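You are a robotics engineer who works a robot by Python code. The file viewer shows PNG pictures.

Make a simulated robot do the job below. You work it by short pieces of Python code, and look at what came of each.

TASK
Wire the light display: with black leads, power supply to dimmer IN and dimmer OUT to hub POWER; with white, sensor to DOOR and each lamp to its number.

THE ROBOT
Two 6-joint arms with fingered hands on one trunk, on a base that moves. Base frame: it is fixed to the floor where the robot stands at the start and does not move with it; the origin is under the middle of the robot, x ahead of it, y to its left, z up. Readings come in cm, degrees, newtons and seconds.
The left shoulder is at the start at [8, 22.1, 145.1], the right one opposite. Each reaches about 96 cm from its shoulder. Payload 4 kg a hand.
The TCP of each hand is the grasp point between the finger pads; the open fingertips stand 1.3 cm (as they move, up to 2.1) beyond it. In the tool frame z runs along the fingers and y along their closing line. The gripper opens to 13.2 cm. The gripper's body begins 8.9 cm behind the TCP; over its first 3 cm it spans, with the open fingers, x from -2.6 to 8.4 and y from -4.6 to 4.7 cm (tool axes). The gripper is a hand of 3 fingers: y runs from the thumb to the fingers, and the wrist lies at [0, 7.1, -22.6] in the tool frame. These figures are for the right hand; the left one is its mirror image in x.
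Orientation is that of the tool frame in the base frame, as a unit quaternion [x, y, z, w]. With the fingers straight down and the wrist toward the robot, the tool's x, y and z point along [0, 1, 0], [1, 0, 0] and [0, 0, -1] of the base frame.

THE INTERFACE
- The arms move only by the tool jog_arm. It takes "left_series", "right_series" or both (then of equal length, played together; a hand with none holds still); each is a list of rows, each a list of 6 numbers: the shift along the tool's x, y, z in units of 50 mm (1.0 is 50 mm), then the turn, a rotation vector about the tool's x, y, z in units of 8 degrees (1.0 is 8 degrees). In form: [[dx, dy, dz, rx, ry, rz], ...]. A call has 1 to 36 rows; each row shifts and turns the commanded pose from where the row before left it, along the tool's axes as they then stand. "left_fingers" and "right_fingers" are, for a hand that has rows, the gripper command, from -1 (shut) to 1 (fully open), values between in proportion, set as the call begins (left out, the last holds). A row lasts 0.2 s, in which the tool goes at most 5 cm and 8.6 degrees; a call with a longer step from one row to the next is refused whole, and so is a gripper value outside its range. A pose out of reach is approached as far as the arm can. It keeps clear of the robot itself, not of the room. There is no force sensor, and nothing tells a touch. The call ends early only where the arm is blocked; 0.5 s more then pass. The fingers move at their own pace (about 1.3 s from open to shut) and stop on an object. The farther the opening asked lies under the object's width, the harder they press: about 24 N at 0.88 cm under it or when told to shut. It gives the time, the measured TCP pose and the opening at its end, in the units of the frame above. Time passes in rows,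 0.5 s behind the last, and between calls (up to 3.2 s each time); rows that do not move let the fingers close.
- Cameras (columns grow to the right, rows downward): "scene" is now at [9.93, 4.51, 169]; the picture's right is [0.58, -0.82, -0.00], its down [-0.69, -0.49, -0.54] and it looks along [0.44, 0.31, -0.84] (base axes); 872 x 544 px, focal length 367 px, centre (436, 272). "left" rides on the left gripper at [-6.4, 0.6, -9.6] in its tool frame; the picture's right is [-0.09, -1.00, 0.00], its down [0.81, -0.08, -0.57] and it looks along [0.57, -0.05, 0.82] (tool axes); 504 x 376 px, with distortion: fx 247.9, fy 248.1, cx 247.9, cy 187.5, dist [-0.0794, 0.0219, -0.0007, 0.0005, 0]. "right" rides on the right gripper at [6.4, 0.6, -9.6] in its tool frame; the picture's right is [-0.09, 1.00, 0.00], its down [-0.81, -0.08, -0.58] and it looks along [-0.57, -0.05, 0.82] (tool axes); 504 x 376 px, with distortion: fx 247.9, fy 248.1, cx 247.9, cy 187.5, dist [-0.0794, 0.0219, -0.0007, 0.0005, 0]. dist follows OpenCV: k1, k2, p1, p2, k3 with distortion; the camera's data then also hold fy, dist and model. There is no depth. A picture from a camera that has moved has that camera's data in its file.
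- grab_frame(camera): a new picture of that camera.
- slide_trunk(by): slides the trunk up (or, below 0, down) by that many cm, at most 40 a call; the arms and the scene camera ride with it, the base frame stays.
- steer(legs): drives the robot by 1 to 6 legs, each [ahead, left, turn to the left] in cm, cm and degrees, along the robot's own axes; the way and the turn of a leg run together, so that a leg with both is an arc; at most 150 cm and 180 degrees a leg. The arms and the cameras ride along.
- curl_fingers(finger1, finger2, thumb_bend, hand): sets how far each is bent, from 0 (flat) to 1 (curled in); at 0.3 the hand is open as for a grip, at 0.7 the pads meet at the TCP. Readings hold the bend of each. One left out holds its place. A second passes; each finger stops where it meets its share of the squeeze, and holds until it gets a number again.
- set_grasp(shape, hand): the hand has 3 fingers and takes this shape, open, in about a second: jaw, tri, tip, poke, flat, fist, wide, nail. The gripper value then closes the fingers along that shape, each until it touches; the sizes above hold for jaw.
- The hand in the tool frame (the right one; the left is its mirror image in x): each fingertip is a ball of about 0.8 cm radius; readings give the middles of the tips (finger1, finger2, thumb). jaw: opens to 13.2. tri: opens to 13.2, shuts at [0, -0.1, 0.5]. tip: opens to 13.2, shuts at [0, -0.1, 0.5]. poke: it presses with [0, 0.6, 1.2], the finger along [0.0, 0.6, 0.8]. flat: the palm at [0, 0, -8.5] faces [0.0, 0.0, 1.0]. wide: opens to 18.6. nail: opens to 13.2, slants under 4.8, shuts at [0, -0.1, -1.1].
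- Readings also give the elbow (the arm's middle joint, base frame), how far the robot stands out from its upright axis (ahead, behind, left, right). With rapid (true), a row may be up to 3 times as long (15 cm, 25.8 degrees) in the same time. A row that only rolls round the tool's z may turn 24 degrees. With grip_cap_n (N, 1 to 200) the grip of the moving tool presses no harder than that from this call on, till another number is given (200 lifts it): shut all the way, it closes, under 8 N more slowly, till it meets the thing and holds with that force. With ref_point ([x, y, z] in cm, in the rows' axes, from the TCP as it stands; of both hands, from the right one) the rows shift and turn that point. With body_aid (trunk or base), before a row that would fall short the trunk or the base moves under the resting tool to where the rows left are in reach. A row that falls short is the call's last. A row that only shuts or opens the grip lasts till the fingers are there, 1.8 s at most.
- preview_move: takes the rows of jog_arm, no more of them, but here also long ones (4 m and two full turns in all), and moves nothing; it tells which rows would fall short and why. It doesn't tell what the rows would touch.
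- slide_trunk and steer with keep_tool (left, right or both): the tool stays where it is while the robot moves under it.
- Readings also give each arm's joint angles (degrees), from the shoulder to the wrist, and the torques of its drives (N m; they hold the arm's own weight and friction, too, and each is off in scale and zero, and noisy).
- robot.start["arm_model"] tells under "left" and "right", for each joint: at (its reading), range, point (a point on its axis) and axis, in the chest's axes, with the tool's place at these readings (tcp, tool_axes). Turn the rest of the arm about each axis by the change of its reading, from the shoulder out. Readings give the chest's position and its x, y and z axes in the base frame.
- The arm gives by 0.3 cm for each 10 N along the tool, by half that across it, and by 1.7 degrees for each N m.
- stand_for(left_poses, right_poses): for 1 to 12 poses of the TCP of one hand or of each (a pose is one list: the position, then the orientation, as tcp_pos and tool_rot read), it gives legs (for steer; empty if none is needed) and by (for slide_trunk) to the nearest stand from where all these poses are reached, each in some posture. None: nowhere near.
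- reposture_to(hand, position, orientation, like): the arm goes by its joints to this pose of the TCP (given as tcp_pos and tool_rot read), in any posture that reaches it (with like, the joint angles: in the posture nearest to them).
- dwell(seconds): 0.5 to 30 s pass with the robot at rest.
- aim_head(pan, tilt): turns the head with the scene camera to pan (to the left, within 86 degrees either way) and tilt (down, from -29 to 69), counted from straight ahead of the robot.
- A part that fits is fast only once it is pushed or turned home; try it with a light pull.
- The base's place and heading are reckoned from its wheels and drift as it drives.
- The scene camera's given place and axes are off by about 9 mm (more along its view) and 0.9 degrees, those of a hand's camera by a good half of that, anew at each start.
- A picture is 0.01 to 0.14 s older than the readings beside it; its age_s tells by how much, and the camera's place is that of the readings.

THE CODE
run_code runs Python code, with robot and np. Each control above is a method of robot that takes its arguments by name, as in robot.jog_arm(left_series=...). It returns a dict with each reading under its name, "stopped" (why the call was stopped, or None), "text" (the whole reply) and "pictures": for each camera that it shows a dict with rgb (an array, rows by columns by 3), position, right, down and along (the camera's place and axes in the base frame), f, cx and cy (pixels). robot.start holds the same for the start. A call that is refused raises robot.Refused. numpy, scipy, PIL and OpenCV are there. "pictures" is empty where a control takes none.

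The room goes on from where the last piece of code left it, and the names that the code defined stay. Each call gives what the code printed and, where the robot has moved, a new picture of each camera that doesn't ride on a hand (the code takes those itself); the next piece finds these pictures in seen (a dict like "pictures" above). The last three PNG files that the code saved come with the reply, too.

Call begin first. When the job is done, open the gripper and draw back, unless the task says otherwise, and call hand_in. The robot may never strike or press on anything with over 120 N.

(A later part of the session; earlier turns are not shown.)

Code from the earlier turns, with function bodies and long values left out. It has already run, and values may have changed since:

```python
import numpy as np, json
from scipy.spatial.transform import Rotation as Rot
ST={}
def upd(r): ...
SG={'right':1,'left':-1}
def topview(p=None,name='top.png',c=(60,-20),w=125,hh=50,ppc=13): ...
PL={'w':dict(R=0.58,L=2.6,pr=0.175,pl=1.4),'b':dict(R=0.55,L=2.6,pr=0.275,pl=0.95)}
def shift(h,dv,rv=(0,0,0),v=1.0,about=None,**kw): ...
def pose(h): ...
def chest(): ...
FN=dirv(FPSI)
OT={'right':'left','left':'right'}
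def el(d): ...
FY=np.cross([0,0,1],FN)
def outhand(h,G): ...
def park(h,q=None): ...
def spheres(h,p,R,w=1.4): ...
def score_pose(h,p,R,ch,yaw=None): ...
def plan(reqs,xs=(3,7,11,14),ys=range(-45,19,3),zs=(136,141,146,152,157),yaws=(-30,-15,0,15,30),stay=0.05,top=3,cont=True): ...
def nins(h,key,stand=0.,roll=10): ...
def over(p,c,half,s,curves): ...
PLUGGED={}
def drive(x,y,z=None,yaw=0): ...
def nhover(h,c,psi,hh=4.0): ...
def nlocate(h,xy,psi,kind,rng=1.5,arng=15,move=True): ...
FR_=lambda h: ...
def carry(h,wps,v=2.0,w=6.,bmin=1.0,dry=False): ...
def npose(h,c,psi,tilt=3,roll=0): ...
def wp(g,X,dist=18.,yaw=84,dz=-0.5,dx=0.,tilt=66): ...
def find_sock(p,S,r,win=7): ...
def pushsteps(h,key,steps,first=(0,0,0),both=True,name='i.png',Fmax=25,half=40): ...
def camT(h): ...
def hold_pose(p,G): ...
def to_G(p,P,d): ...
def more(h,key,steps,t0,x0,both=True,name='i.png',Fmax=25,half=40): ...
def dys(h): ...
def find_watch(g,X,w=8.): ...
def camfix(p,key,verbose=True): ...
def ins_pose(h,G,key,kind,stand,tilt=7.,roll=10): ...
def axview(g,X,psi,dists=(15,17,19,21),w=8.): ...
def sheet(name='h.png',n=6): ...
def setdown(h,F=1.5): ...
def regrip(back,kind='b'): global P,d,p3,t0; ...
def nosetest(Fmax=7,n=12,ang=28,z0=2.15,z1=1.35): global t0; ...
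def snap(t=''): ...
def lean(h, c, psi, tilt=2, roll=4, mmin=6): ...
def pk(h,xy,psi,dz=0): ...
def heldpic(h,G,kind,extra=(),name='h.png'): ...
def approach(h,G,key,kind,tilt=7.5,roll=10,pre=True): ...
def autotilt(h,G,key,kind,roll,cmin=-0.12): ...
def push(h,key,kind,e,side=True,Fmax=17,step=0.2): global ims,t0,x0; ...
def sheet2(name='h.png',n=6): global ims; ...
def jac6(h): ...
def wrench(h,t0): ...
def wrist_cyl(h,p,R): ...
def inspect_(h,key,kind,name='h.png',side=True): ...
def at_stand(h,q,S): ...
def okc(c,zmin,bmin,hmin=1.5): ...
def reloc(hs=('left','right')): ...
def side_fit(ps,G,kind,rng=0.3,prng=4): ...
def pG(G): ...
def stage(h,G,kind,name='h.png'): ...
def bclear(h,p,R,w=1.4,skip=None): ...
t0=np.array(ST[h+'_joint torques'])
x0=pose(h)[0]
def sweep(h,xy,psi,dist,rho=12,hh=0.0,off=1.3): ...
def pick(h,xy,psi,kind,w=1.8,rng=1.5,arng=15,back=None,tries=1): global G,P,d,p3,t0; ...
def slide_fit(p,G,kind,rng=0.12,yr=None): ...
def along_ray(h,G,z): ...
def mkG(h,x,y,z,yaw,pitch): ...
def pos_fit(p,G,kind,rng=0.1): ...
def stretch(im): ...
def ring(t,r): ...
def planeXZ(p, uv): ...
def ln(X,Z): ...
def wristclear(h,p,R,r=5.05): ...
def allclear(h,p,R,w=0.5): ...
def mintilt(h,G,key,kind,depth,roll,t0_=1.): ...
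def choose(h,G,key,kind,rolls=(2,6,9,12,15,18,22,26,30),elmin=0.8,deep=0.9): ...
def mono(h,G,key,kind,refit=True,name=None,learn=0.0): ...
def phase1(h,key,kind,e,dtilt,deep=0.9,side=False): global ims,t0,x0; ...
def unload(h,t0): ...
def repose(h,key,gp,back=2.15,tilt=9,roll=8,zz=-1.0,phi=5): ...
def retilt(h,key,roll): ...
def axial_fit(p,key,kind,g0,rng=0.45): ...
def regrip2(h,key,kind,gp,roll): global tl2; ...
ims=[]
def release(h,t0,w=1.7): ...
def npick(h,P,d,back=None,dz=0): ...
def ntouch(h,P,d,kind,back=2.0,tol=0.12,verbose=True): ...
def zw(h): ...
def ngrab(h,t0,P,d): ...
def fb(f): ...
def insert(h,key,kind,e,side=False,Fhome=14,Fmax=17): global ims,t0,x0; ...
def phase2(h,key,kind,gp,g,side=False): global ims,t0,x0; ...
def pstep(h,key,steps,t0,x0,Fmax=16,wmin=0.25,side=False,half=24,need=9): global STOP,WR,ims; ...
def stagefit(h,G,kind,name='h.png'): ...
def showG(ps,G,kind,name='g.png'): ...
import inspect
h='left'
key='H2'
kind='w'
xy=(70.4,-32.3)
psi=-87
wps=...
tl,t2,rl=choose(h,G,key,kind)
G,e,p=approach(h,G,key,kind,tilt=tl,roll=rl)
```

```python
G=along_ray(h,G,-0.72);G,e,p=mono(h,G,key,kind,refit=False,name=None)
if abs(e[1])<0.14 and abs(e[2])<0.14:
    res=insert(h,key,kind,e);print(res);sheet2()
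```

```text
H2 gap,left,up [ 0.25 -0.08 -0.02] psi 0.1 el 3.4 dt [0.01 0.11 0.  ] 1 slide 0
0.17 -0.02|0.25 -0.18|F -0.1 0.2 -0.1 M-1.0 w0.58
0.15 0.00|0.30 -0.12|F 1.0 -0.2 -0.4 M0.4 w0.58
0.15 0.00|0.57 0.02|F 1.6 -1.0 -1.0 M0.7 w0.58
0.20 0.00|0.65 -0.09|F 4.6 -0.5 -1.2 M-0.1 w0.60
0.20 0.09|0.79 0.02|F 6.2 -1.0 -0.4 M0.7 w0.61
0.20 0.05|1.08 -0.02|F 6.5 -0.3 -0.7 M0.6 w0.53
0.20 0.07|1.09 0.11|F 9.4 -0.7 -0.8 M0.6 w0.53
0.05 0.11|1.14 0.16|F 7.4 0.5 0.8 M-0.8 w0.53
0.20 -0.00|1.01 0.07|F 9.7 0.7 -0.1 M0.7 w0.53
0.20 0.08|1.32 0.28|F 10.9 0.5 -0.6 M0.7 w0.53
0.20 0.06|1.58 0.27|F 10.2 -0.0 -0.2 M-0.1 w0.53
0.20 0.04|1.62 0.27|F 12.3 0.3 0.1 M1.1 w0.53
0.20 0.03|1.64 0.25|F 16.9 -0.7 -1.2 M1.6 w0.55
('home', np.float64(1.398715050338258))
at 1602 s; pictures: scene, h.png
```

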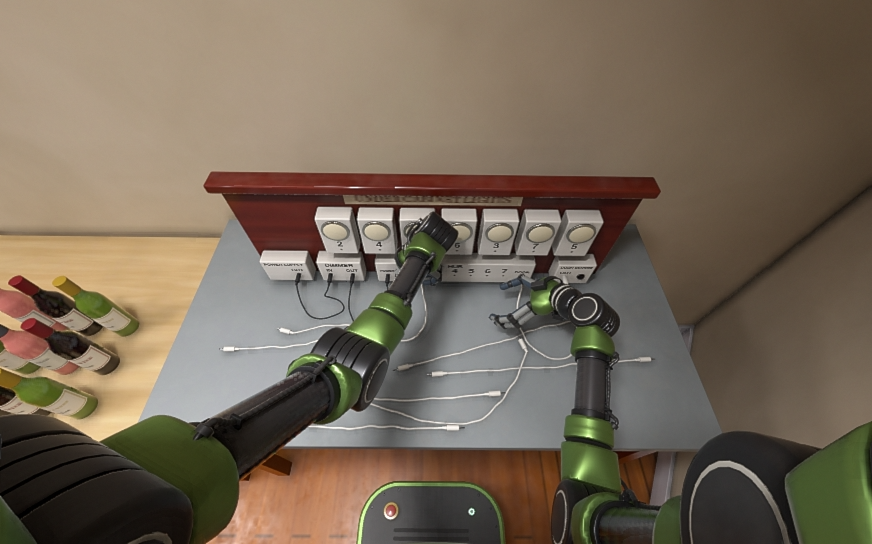

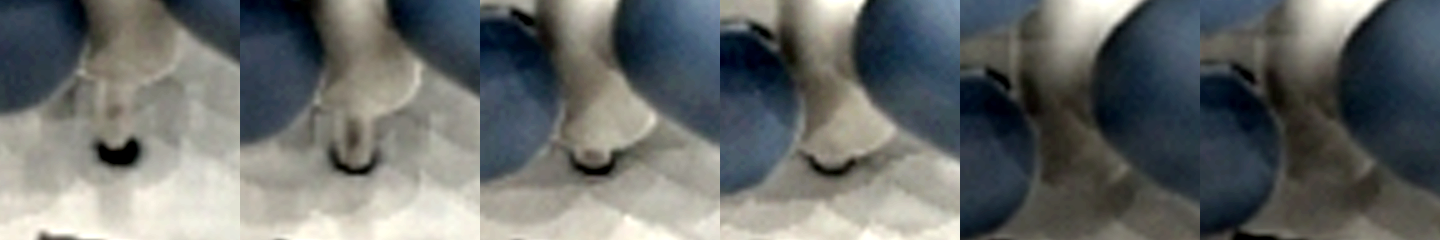

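```python
release(h,t0);PLUGGED[key]=1;inspect_(h,key,kind)
shift(h,(-4,0,4),v=3);park('left');park('right');upd(robot.dwell(seconds=.5));p=topview()
```

```text
unloaded [ 1.8 -1.7  1.3]
at 1619 s; pictures: scene, h.png, top.png
```

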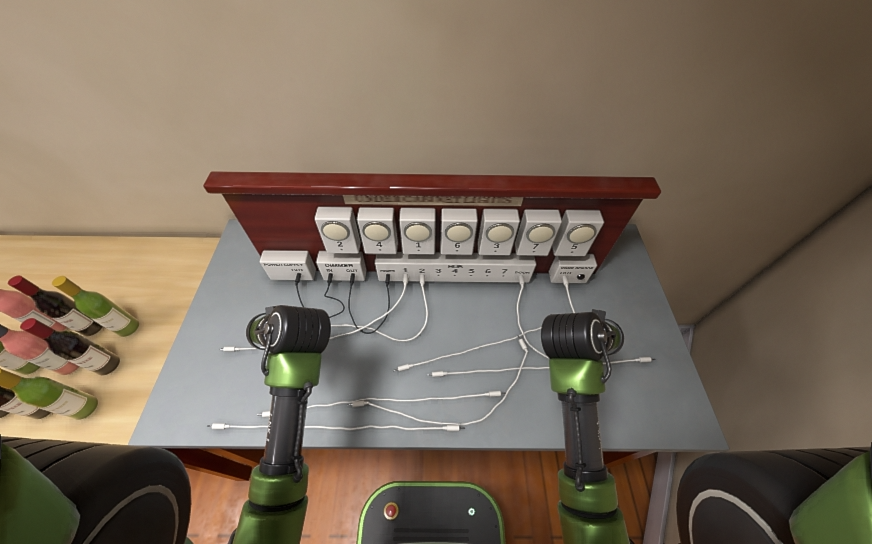

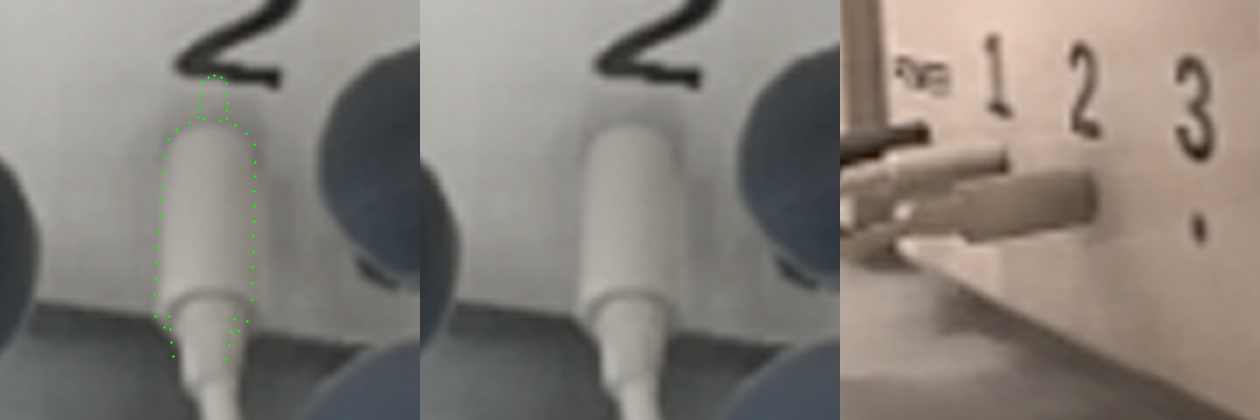

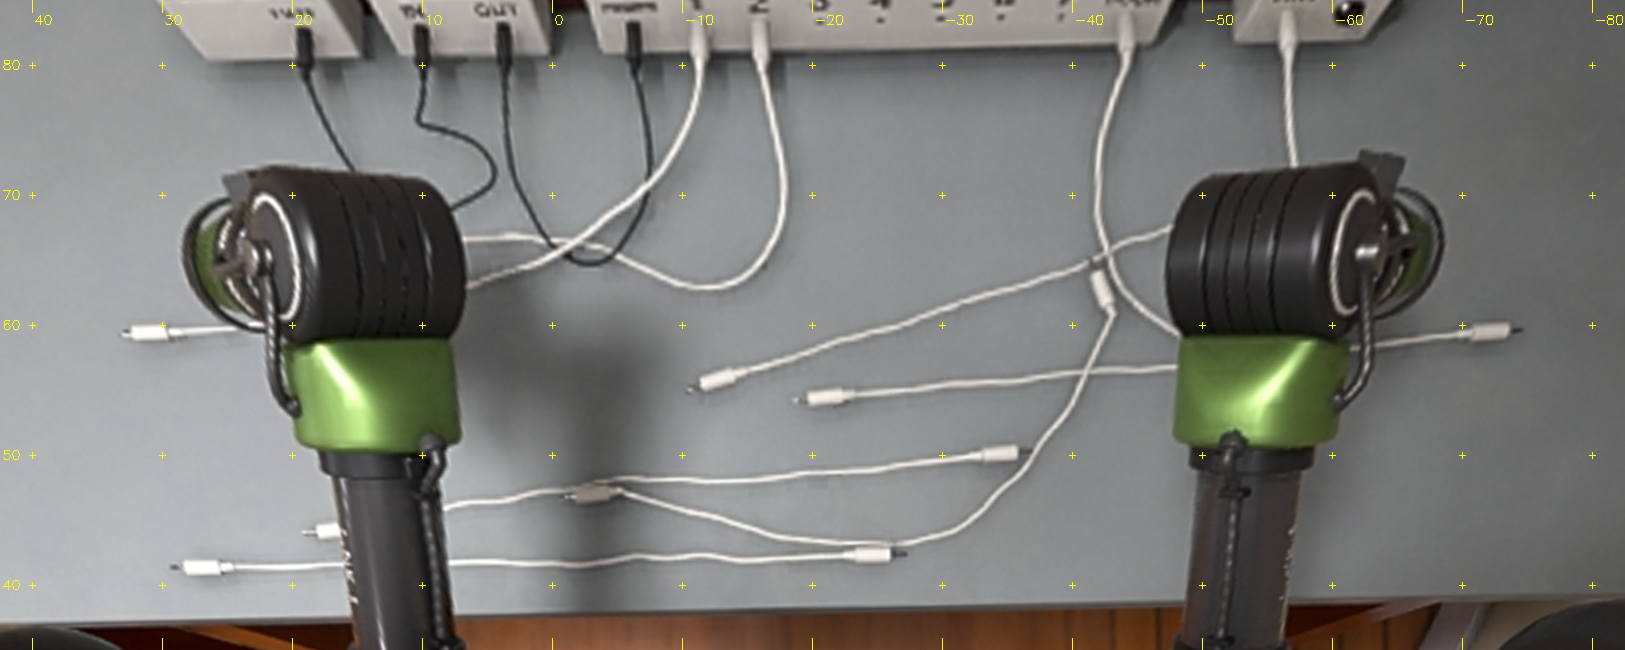

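```python
h='right';key='H7';kind='w';xy=(55.8,-12.7);psi=108
rq=[pk(h,xy,psi),pk(h,xy,psi,4),nins(h,key,0),nins(h,key,4)]
print(plan(rq,yaws=(-15,0,15),ys=range(-36,10,3)))
print(chest()[0]);print([round(score_pose(*r,chest()[0])[0]) for r in rq])
```

```text
[ 17.4  14.  -21.  152.   15. ] [[-31, -5, 91, -15, -51, -153], [-31, -6, 98, -13, -58, -155], [9, 16, 71, -31, -82, -82], [8, 10, 80, -31, -85, -83]]
[ 17.4  14.  -21.  157.   15. ] [[-31, -3, 80, -17, -43, -149], [-31, -5, 89, -15, -49, -152], [9, 19, 60, -32, -74, -77], [8, 11, 70, -32, -77, -78]]
[ 14.8  14.  -21.  146.   15. ] [[-31, -6, 102, -13, -61, -156], [-31, -6, 108, -12, -67, -157], [9, 16, 82, -31, -91, -87], [8, 10, 91, -31, -93, -88]]
(14, -21, 152, 15)
[ 13.977 -20.628 146.648]
[6, 6, 28, 25]
at 1619 s; pictures: none, as the robot has not moved
```

```python
ok=pick(h,xy,psi,kind)
wps=[lean(h,(56,-13,91),106),lean(h,(58,-18,94),80),lean(h,(62,-26,95),45),lean(h,(66,-33,94),15),lean(h,(67,-35,93),0,tilt=5,roll=8)]
print(carry(h,wps,dry=True))
```

```text
plug [ 55.16 -11.42  85.66] psi 109.1 fit 30 clear (12.91, 2) margin 6
touch F [-0.1 -0.7 -3.9] z [86.11 86.19 86.15] back 1.65 lat 0.12 dpsi -0.9 fit 22
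shut w 0.62 up w 0.55 dy 2.16 2.10
G [-1.76 -0.31 -0.73] yaw -6.7 pitch 2.8
OK
(0, array([ -14.283,    9.98 ,    0.   ,   94.033,  -33.595, -104.005,  -84.005]), array([ 90.1,   9.9, -47.4,  -9.8,   9.1]))
at 1636 s; pictures: scene, h.png
```

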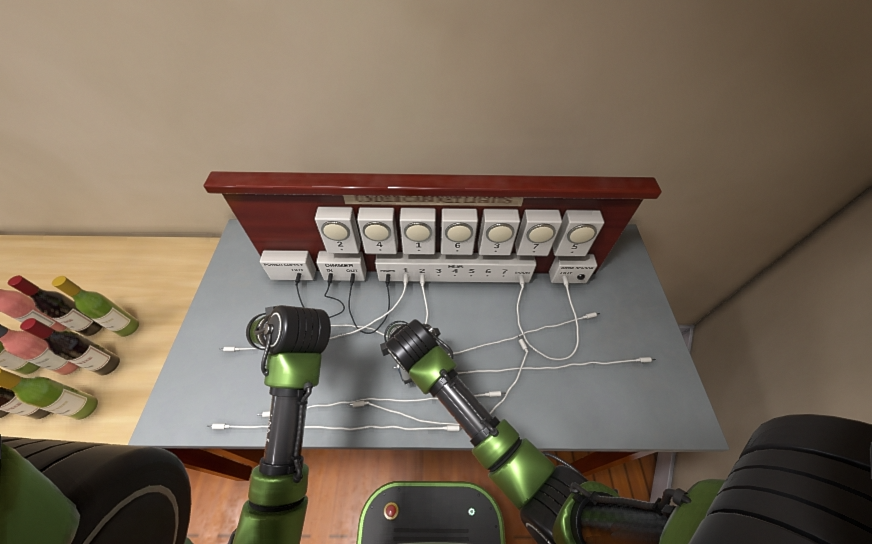

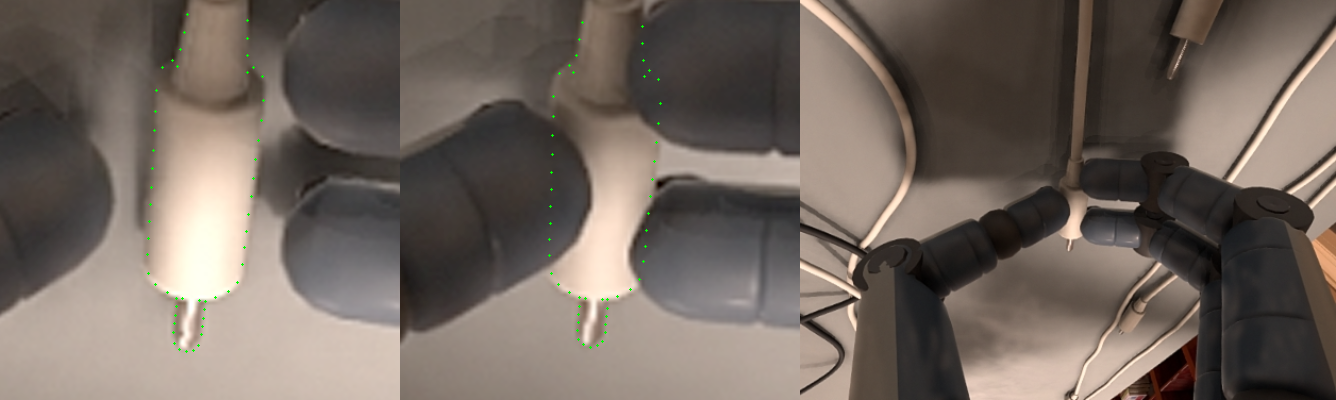

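```python
carry(h,wps);print(ST[h+'_width'])
G=stage(h,G,kind)
```

```text
0.5
watch (21, 75, -0.8, 0, 56) m 18 [ 90.    2.5 -28.2   4.4   2.4]
prior G [-1.84 -0.32 -0.58] yaw -6.7 pitch 2.8 | side G [-1.68 -0.31 -0.76] yaw -6.7 pitch 2.8 [-0.24  0.07 -0.05] fit 9 w 0.5
at 1647 s; pictures: scene, h.png
```

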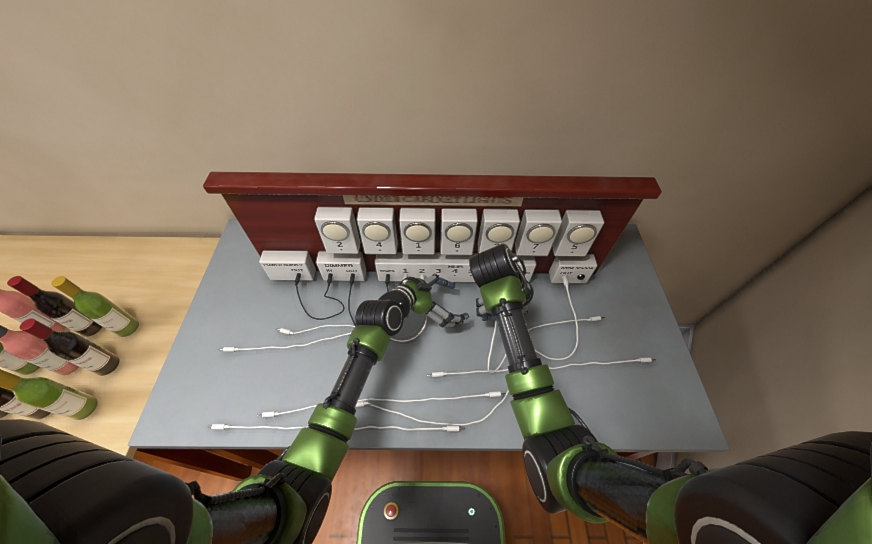

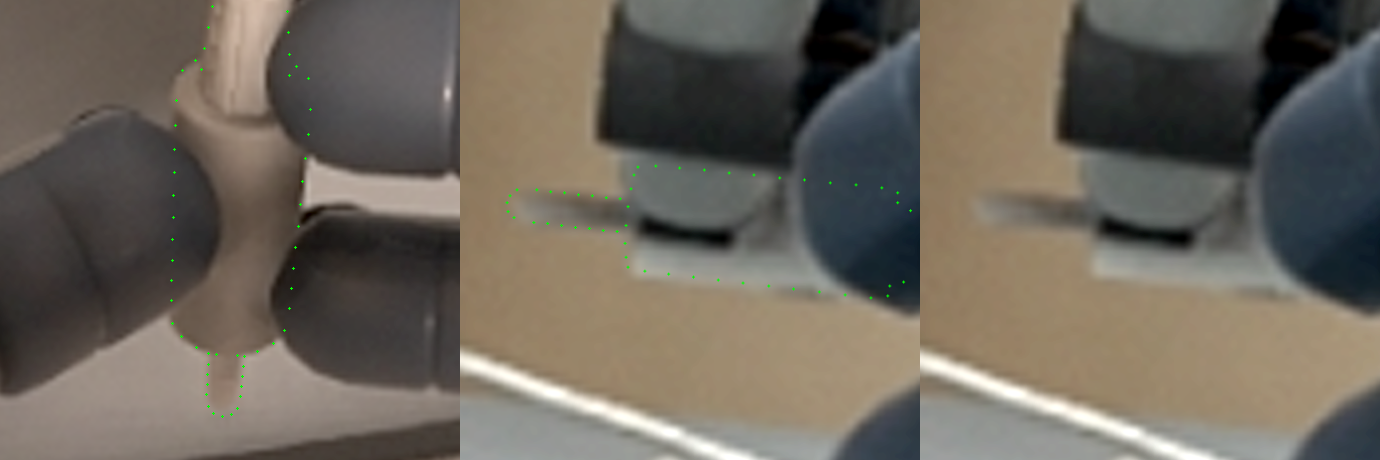

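```python
def away(h):
    g=OT[h];shift(g,(-1,-8*SG[g],1),v=3)
def plugin(h,key,kind,tol=0.14):
    global G,e,p,tl,t2,rl,res
    tl,t2,rl=choose(h,G,key,kind);w0=ST[h+'_width']
    G,e,p=approach(h,G,key,kind,tilt=tl,roll=rl)
    if w0-ST[h+'_width']>0.06:
        G=along_ray(h,G,G[0][2]+0.6*(w0-ST[h+'_width']));G,e,p=mono(h,G,key,kind,refit=False,name=None)
    if abs(e[1])<tol and abs(e[2])<tol:
        res=insert(h,key,kind,e);print(res);sheet2()
    else: print('not lined up')
print(SG)
G=along_ray(h,G,-0.72);away(h);plugin(h,key,kind)
```

```text
{'right': 1, 'left': -1}
tilt in, deep, roll (5.5, 7.25, 15, 'el 0.8 -> 2.5 margin 25')
seated clearance (-0.62, 16) open (-0.62, 16) margin 28 el 0.8
H7 gap,left,up [ 3.04 -0.16  0.02] psi 0.2 el 1.0 dt [-0.02  0.17 -0.11] 2 slide 0
H7 gap,left,up [1.31 0.04 0.09] psi 0.1 el 1.0 dt [-0.   -0.01 -0.01] 1 slide [-0.02 -0.01]
H7 gap,left,up [ 0.72  0.03 -0.05] psi 0.1 el 0.9 dt [0.02 0.01 0.03] 1 slide 0
H7 gap,left,up [ 0.25  0.01 -0.04] psi 0.1 el 1.0 dt [-0.02 -0.03 -0.03] 1 slide 0
w 0.49
0.17 -0.04|0.12 -0.18|F 0.5 0.3 -0.2 M0.3 w0.46
0.15 0.00|0.27 -0.20|F 0.5 0.2 -0.2 M0.5 w0.46
0.15 0.00|0.49 -0.15|F 1.1 0.6 0.2 M0.5 w0.47
0.15 0.00|0.54 -0.11|F 0.8 0.8 -0.2 M0.9 w0.47
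0.15 0.00|0.67 -0.17|F 2.2 0.2 0.6 M-0.3 w0.49
0.20 0.00|0.77 -0.12|F 4.2 0.4 -0.2 M0.7 w0.49
0.20 0.04|1.11 -0.15|F 3.9 -0.1 0.8 M0.7 w0.49
('part', np.float64(0.8531719677431095))
at 1661 s; pictures: scene, a.png, h.png
```

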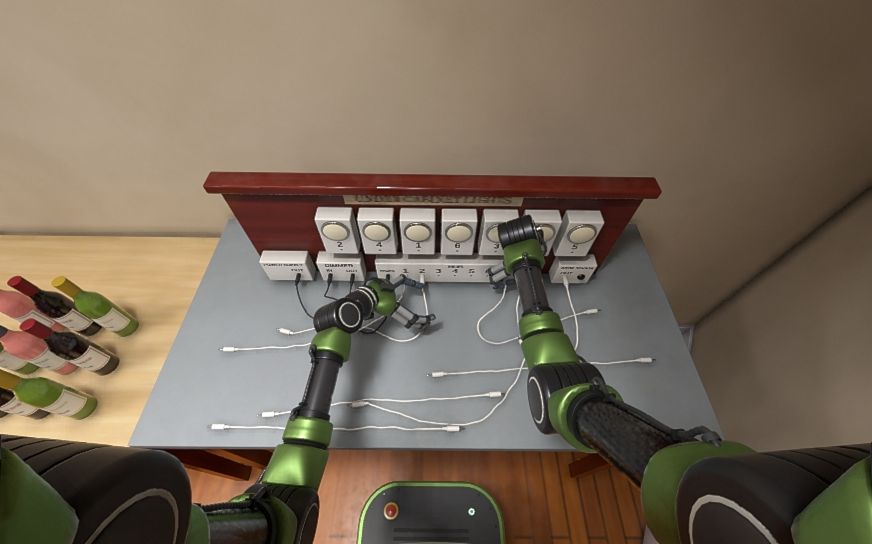

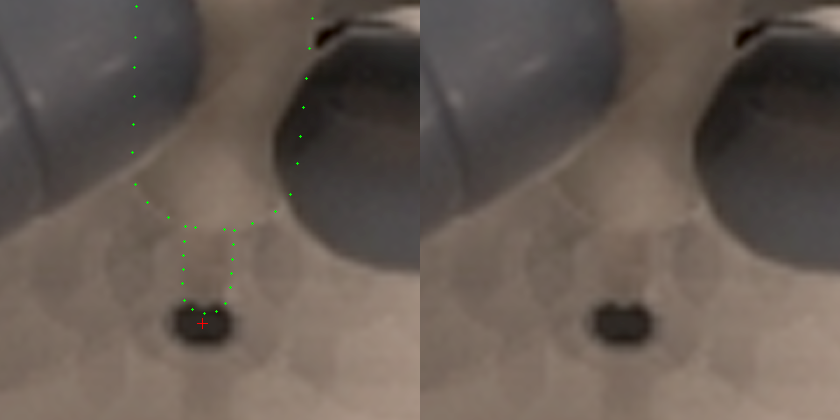

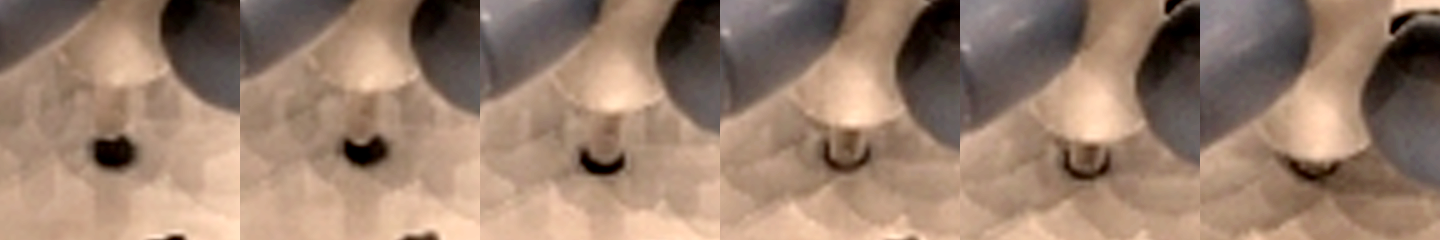

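```python
pp,R=pose(h);print('el',el(R@G[1]),bclear(h,pp,R,0.5),wristclear(h,pp,R))
ab=outhand(h,G)[0]-FN*1.0
for a_ in (0,1,2,3,4):
    Q=Rot.from_rotvec(-np.radians(a_)*FY).as_matrix();p1=ab+Q@(pp-ab)+0.62*FN;print(a_,bclear(h,p1,Q@R,0.5),round(wristclear(h,p1,Q@R),2))
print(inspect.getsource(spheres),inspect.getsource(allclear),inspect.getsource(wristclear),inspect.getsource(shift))
```

```text
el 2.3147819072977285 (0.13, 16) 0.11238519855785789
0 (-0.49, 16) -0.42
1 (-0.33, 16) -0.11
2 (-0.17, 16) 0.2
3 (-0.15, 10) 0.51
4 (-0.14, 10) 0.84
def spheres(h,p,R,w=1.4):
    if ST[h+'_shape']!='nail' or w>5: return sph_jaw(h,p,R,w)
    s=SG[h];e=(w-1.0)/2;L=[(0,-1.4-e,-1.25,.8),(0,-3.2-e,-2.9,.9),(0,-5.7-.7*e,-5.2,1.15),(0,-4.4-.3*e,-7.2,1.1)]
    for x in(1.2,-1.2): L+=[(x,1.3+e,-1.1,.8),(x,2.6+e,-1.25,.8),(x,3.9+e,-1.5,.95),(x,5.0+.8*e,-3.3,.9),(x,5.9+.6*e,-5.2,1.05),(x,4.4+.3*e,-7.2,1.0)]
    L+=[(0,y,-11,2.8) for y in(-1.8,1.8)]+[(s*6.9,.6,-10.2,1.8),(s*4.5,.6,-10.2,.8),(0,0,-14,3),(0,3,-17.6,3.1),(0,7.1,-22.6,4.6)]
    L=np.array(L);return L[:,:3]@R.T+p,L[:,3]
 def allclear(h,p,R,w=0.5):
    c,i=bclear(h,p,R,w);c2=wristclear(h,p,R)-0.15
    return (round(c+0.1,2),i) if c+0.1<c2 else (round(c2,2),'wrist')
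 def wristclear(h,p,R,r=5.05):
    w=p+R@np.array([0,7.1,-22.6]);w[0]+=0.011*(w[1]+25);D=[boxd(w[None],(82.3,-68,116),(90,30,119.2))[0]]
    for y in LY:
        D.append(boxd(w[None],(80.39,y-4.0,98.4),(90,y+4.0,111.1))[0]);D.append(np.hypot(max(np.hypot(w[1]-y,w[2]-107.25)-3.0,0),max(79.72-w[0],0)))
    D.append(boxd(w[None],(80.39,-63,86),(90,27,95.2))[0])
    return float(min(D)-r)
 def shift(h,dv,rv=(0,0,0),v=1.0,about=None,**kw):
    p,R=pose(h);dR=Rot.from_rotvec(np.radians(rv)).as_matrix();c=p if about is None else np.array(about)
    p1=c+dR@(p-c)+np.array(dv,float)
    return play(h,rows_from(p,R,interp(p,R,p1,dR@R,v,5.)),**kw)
at 1661 s; pictures: none, as the robot has not moved
```

```python
def insert(h,key,kind,e,side=False,Fhome=14,Fmax=17,resume=False,nmax=2.8):
    global t0,x0,ims
    if not resume: t0=np.array(ST[h+'_joint torques']);x0=pose(h)[0]
    ims=[];w0=ST[h+'_width'];pl=PL[kind]['pl'];f=np.zeros(3);last=-9;up=0
    for k in range(int(resume),26):
        p,R=pose(h);tr=(p-x0)@FN-e[0]
        if tr>0.2:
            adv=min(0.35 if tr<pl-0.6 else 0.6,max(0.1,pl+0.1-tr));c,i=bclear(h,p+adv*FN,R,0.5)
            need=max(0.12-wristclear(h,p+adv*FN,R),0)/0.32
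            if i>=16 and i<22 and c<-0.15: need=max(need,(-0.15-c)/0.17)
            if need>0.1:
                if tr>0.75 and (need>nmax or el(R@G[1])+need>6.8): return 'part',tr
                shift(h,(0,0,0),-min(max(need,0.4),1.1)*FY,about=outhand(h,G)[0]-FN*1.0)
        stall=f[0]>6 and tr-last<0.05 and tr<pl-0.15 and f[2]<0.8 and up<0.45
        s_=np.array([0.17,e[1],e[2]]) if k==0 else np.array([0.05 if stall and f[2]<-0.8 else (0.15 if tr<0.3 else 0.2),0,0.04*stall])+fb(f)
        up+=s_[2]*(k>0);last=tr
        f=pstep(h,key,[s_],t0,x0,side=side,Fmax=Fmax,wmin=min(w0-0.3,0.25));tr=(pose(h)[0]-x0)@FN-e[0]
        if tr>pl-0.05 and f[0]>Fhome-1 and (tr-last<0.09 or f[0]>Fmax): return 'home',tr
        if tr<0.15 and f[0]>6.5 or tr<0.55 and f[0]>11: return 'not entering',tr
        if STOP: return STOP,tr
    return 'steps',tr
res=insert(h,key,kind,e,resume=True);print(res);sheet2()
```

```text
0.20 0.00|1.10 -0.14|F 6.2 -0.1 0.5 M0.4 w0.49
0.20 0.05|1.34 -0.16|F 8.8 -0.0 -0.5 M0.3 w0.49
0.20 0.05|1.24 -0.05|F 10.1 0.3 -0.1 M0.6 w0.49
0.20 0.08|1.69 -0.09|F 7.5 0.4 1.4 M0.1 w0.49
0.20 -0.03|1.74 -0.15|F 9.4 0.3 0.7 M0.7 w0.49
0.20 0.00|1.76 -0.15|F 12.8 0.0 0.1 M0.4 w0.54
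0.20 0.03|1.80 -0.16|F 17.5 0.5 -0.4 M0.3 w0.56
force
('home', np.float64(1.5496877002463785))
at 1667 s; pictures: scene, h.png
```

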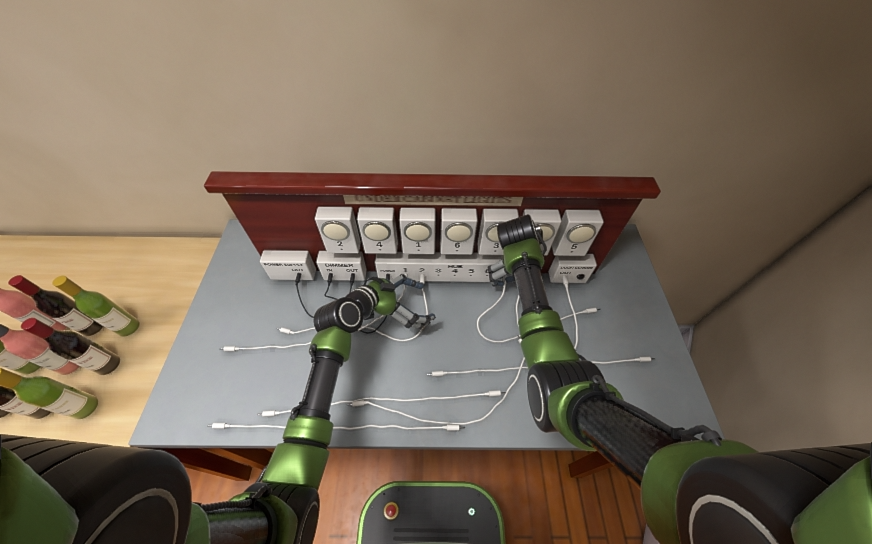

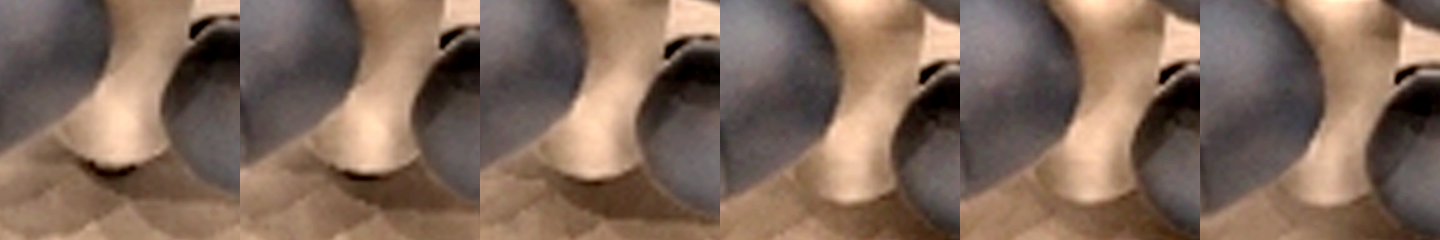

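```python
def finish(h,key,kind,both=True):
    release(h,t0);PLUGGED[key]=1;inspect_(h,key,kind)
    shift(h,(-4,0,4),v=3);park(OT[h]);park(h);upd(robot.dwell(seconds=.5));return topview()
p=finish(h,key,kind)
```

```text
unloaded [0.1 2.1 3.5]
at 1684 s; pictures: scene, h.png, top.png
```

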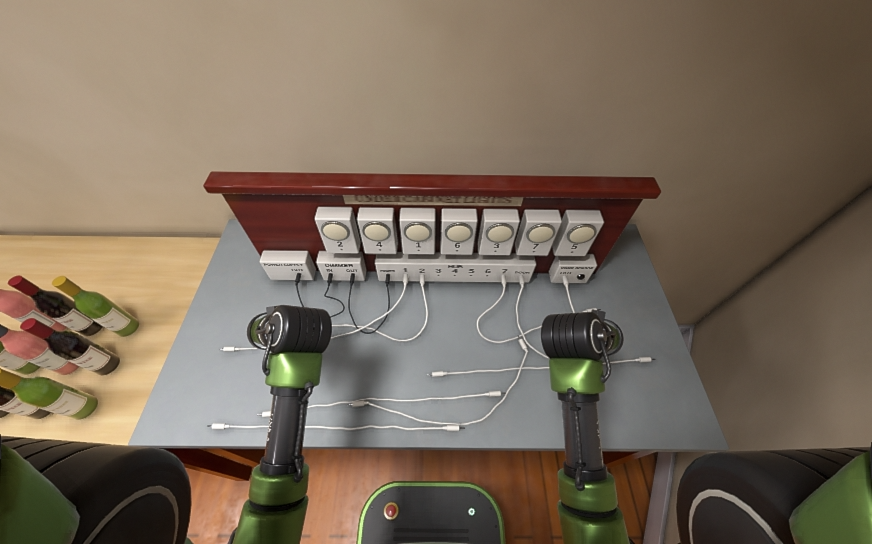

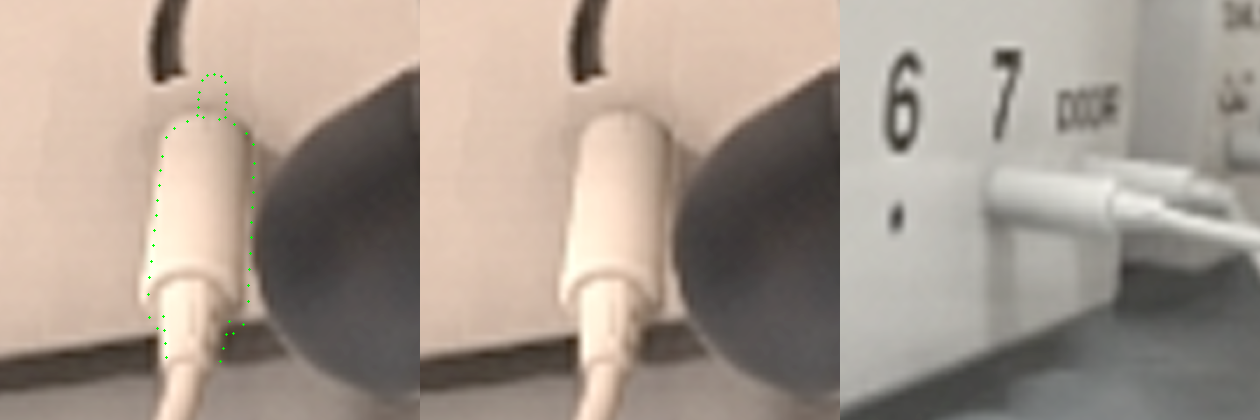

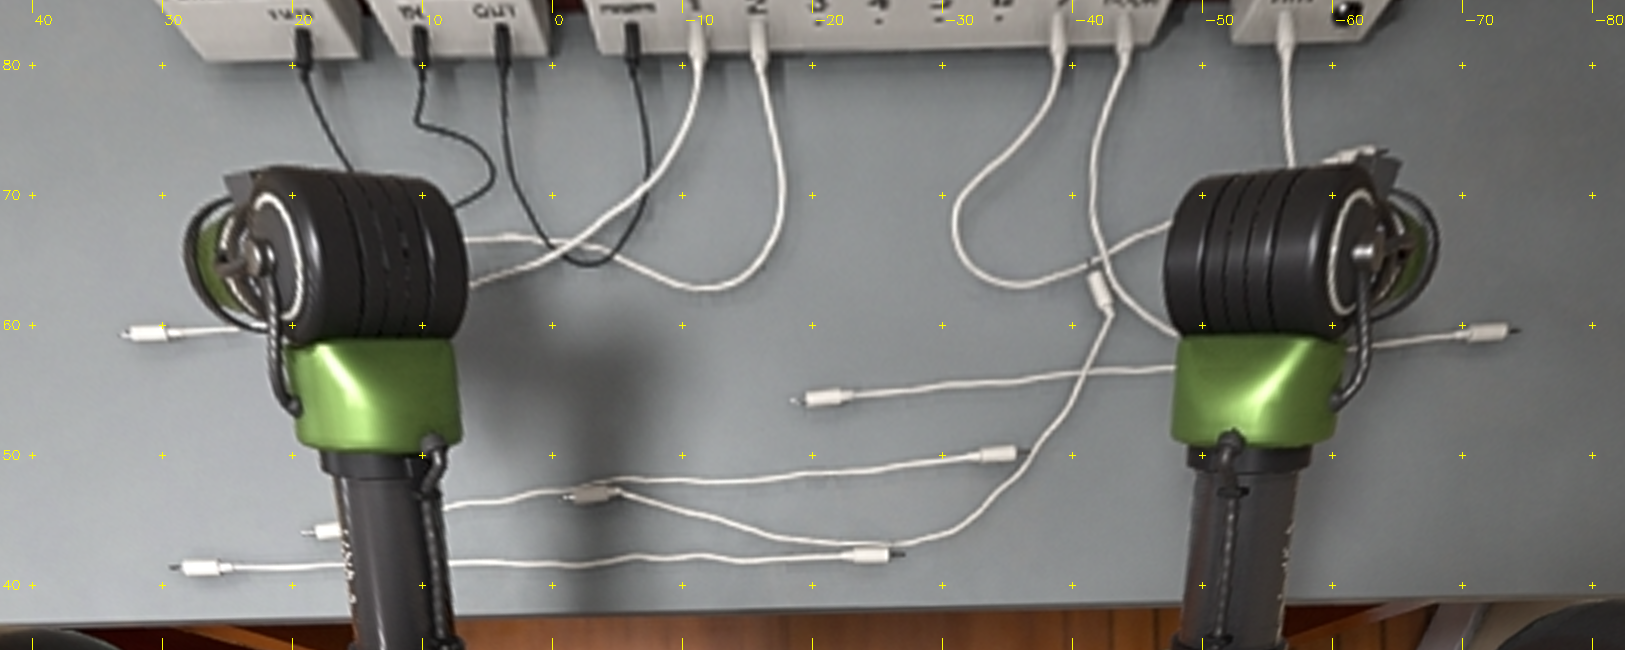

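```python
h='right';key='H6';xy=(54.4,-21.0);psi=93
rq=[pk(h,xy,psi),pk(h,xy,psi,4),nins(h,key,0),nins(h,key,4)];print([round(score_pose(*r,chest()[0])[0]) for r in rq])
ok=pick(h,xy,psi,kind)
wps=[lean(h,(54.5,-21,91),93),lean(h,(57,-23,93.5),70),lean(h,(62,-26,94.5),40),lean(h,(66,-30,94),15),lean(h,(67,-32,93),0,tilt=5,roll=8)]
print(carry(h,wps,dry=True))
if ok: carry(h,wps);print(ST[h+'_width']);G=stage(h,G,kind,'s.png')
```

```text
[13, 13, 26, 23]
plug [ 54.15 -19.54  85.66] psi 96.6 fit 30 clear (14.28, 2) margin 13
touch F [-1.8  1.1 -4.1] z [86.08 86.   85.99] back 1.75 lat 0.05 dpsi 0.7 fit 23
shut w 0.79 up w 0.69 dy 2.11 1.85
G [-1.69 -0.29 -0.84] yaw -7.1 pitch 2.8
OK
(0, array([ -17.722,   11.552,    0.   ,   92.272,  -33.655, -105.705,  -81.027]), array([ 90.1,   9.3, -50.2, -17.5,  14.3]))
0.6
watch (21, 75, -0.8, 0, 56) m 20 [ 90.    2.4 -25.4   5.5   2.3]
prior G [-1.78 -0.3  -0.7 ] yaw -7.1 pitch 2.8 | side G [-1.62 -0.32 -0.85] yaw -7.1 pitch 2.4 [-0.22 -0.43  0.01] fit 6 w 0.59
at 1710 s; pictures: scene, h.png, s.png
```

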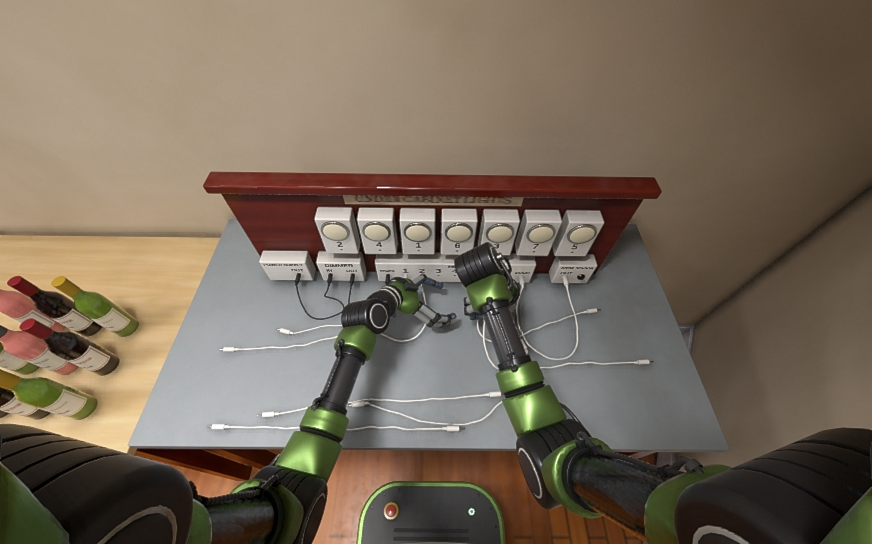

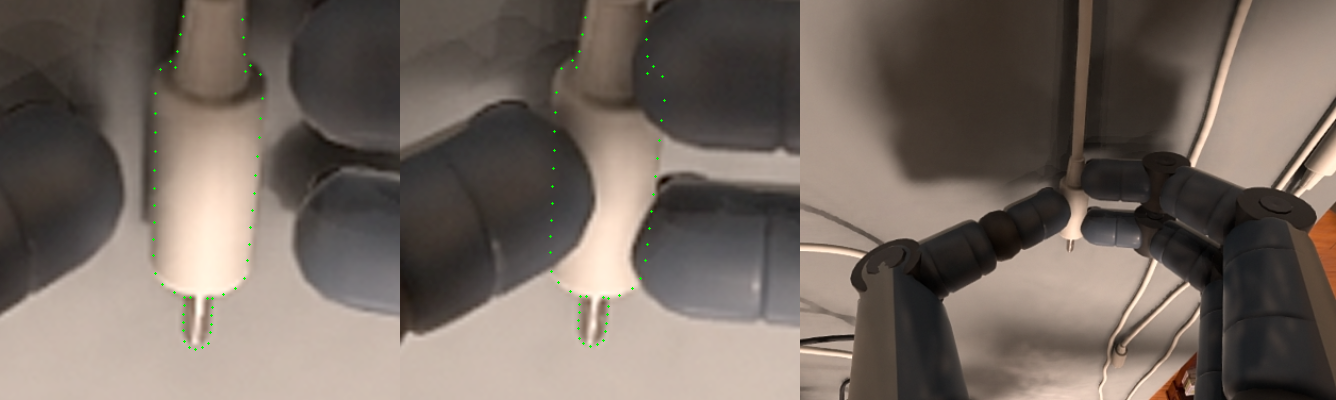

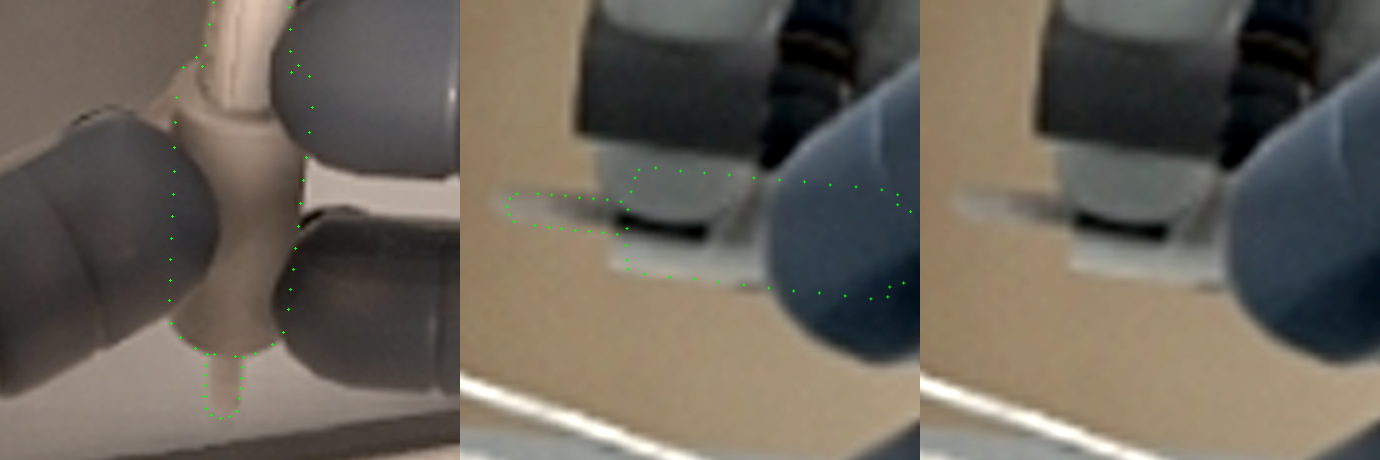

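```python
G=along_ray(h,G,-0.76);away(h);plugin(h,key,kind)
```

```text
tilt in, deep, roll (4.5, 6.25, 6, 'el 1.4 -> 3.1 margin 21')
seated clearance (-0.64, 16) open (-0.64, 16) margin 26 el 1.4
H6 gap,left,up [ 3.02  0.13 -0.03] psi 0.1 el 1.3 dt [-0.03 -0.02  0.02] 2 slide 0
H6 gap,left,up [ 1.4  -0.14 -0.04] psi 0.1 el 1.3 dt [-0.07  0.05  0.08] 2 slide [-0.   -0.02]
H6 gap,left,up [ 0.65 -0.05 -0.01] psi -0.0 el 1.2 dt [0.02 0.04 0.03] 1 slide 0
H6 gap,left,up [ 0.24 -0.01 -0.01] psi 0.2 el 1.2 dt [-0.07 -0.04 -0.09] 1 slide 0
w 0.59
0.17 -0.01|0.09 -0.10|F 0.3 0.5 0.3 M1.0 w0.59
0.15 0.00|0.22 -0.21|F 0.5 -0.2 0.2 M1.1 w0.59
0.15 0.00|0.47 -0.08|F 0.7 -0.3 0.4 M0.9 w0.59
0.15 0.00|0.51 -0.18|F 2.0 -0.5 1.0 M0.9 w0.56
0.15 0.00|0.61 -0.13|F 3.3 -0.4 0.8 M0.9 w0.56
0.20 -0.00|0.90 -0.02|F 2.9 0.1 0.9 M1.1 w0.56
0.20 -0.01|0.99 -0.17|F 4.3 -1.0 0.9 M1.3 w0.56
0.20 -0.01|0.86 -0.26|F 6.7 -0.3 0.2 M0.7 w0.56
0.20 0.07|1.13 -0.18|F 7.6 0.0 0.8 M1.3 w0.56
0.20 -0.00|1.29 -0.09|F 12.0 -0.0 -1.1 M1.1 w0.59
0.20 0.08|1.48 -0.13|F 9.3 -0.0 1.5 M0.5 w0.60
0.20 -0.03|1.51 -0.13|F 11.8 -0.3 -0.8 M1.7 w0.60
0.20 0.07|1.53 -0.12|F 16.5 -0.6 -0.1 M1.3 w0.60
0.20 0.04|1.54 -0.11|F 18.5 -0.2 1.8 M1.4 w0.65
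force
('force', np.float64(1.3012140275181874))
at 1732 s; pictures: scene, a.png, h.png
```

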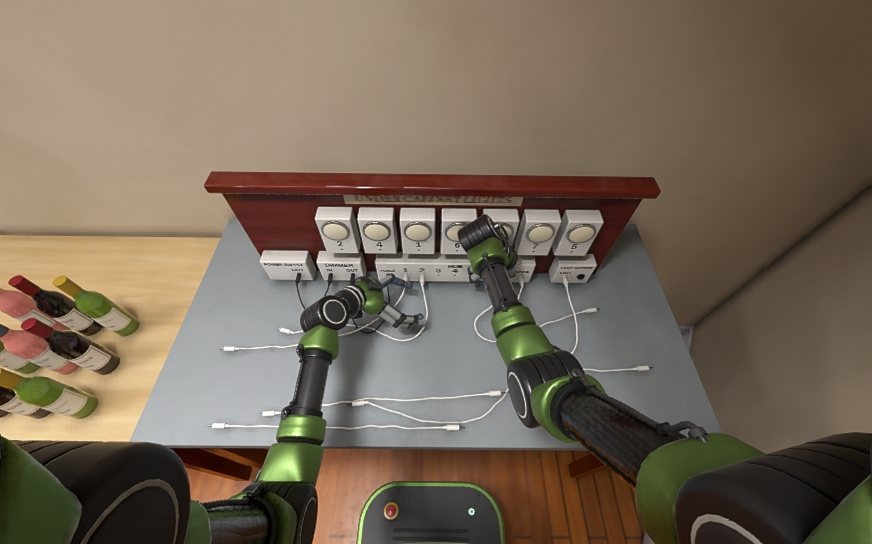

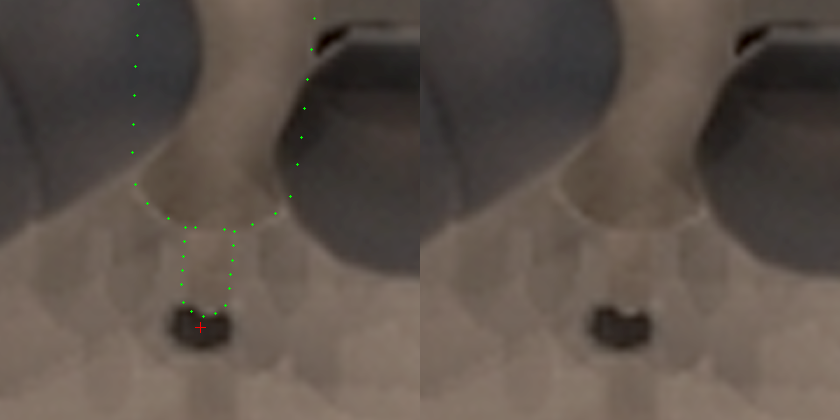

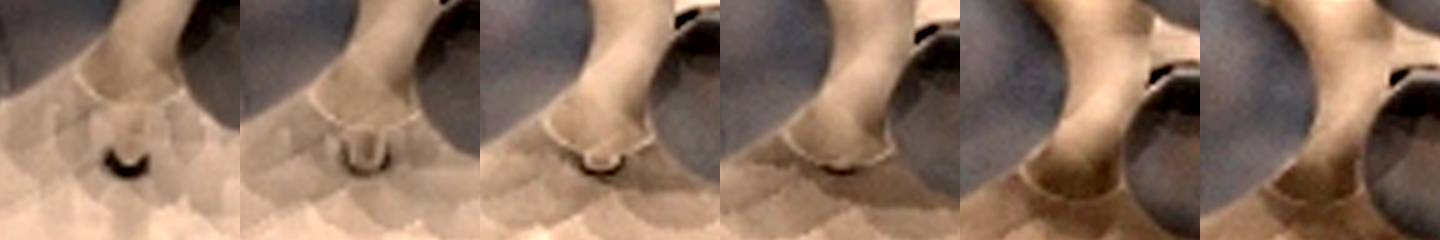

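```python
p=finish(h,key,kind)
```

```text
unloaded [-0.9  0.4  3.8]
at 1748 s; pictures: scene, h.png, top.png
```

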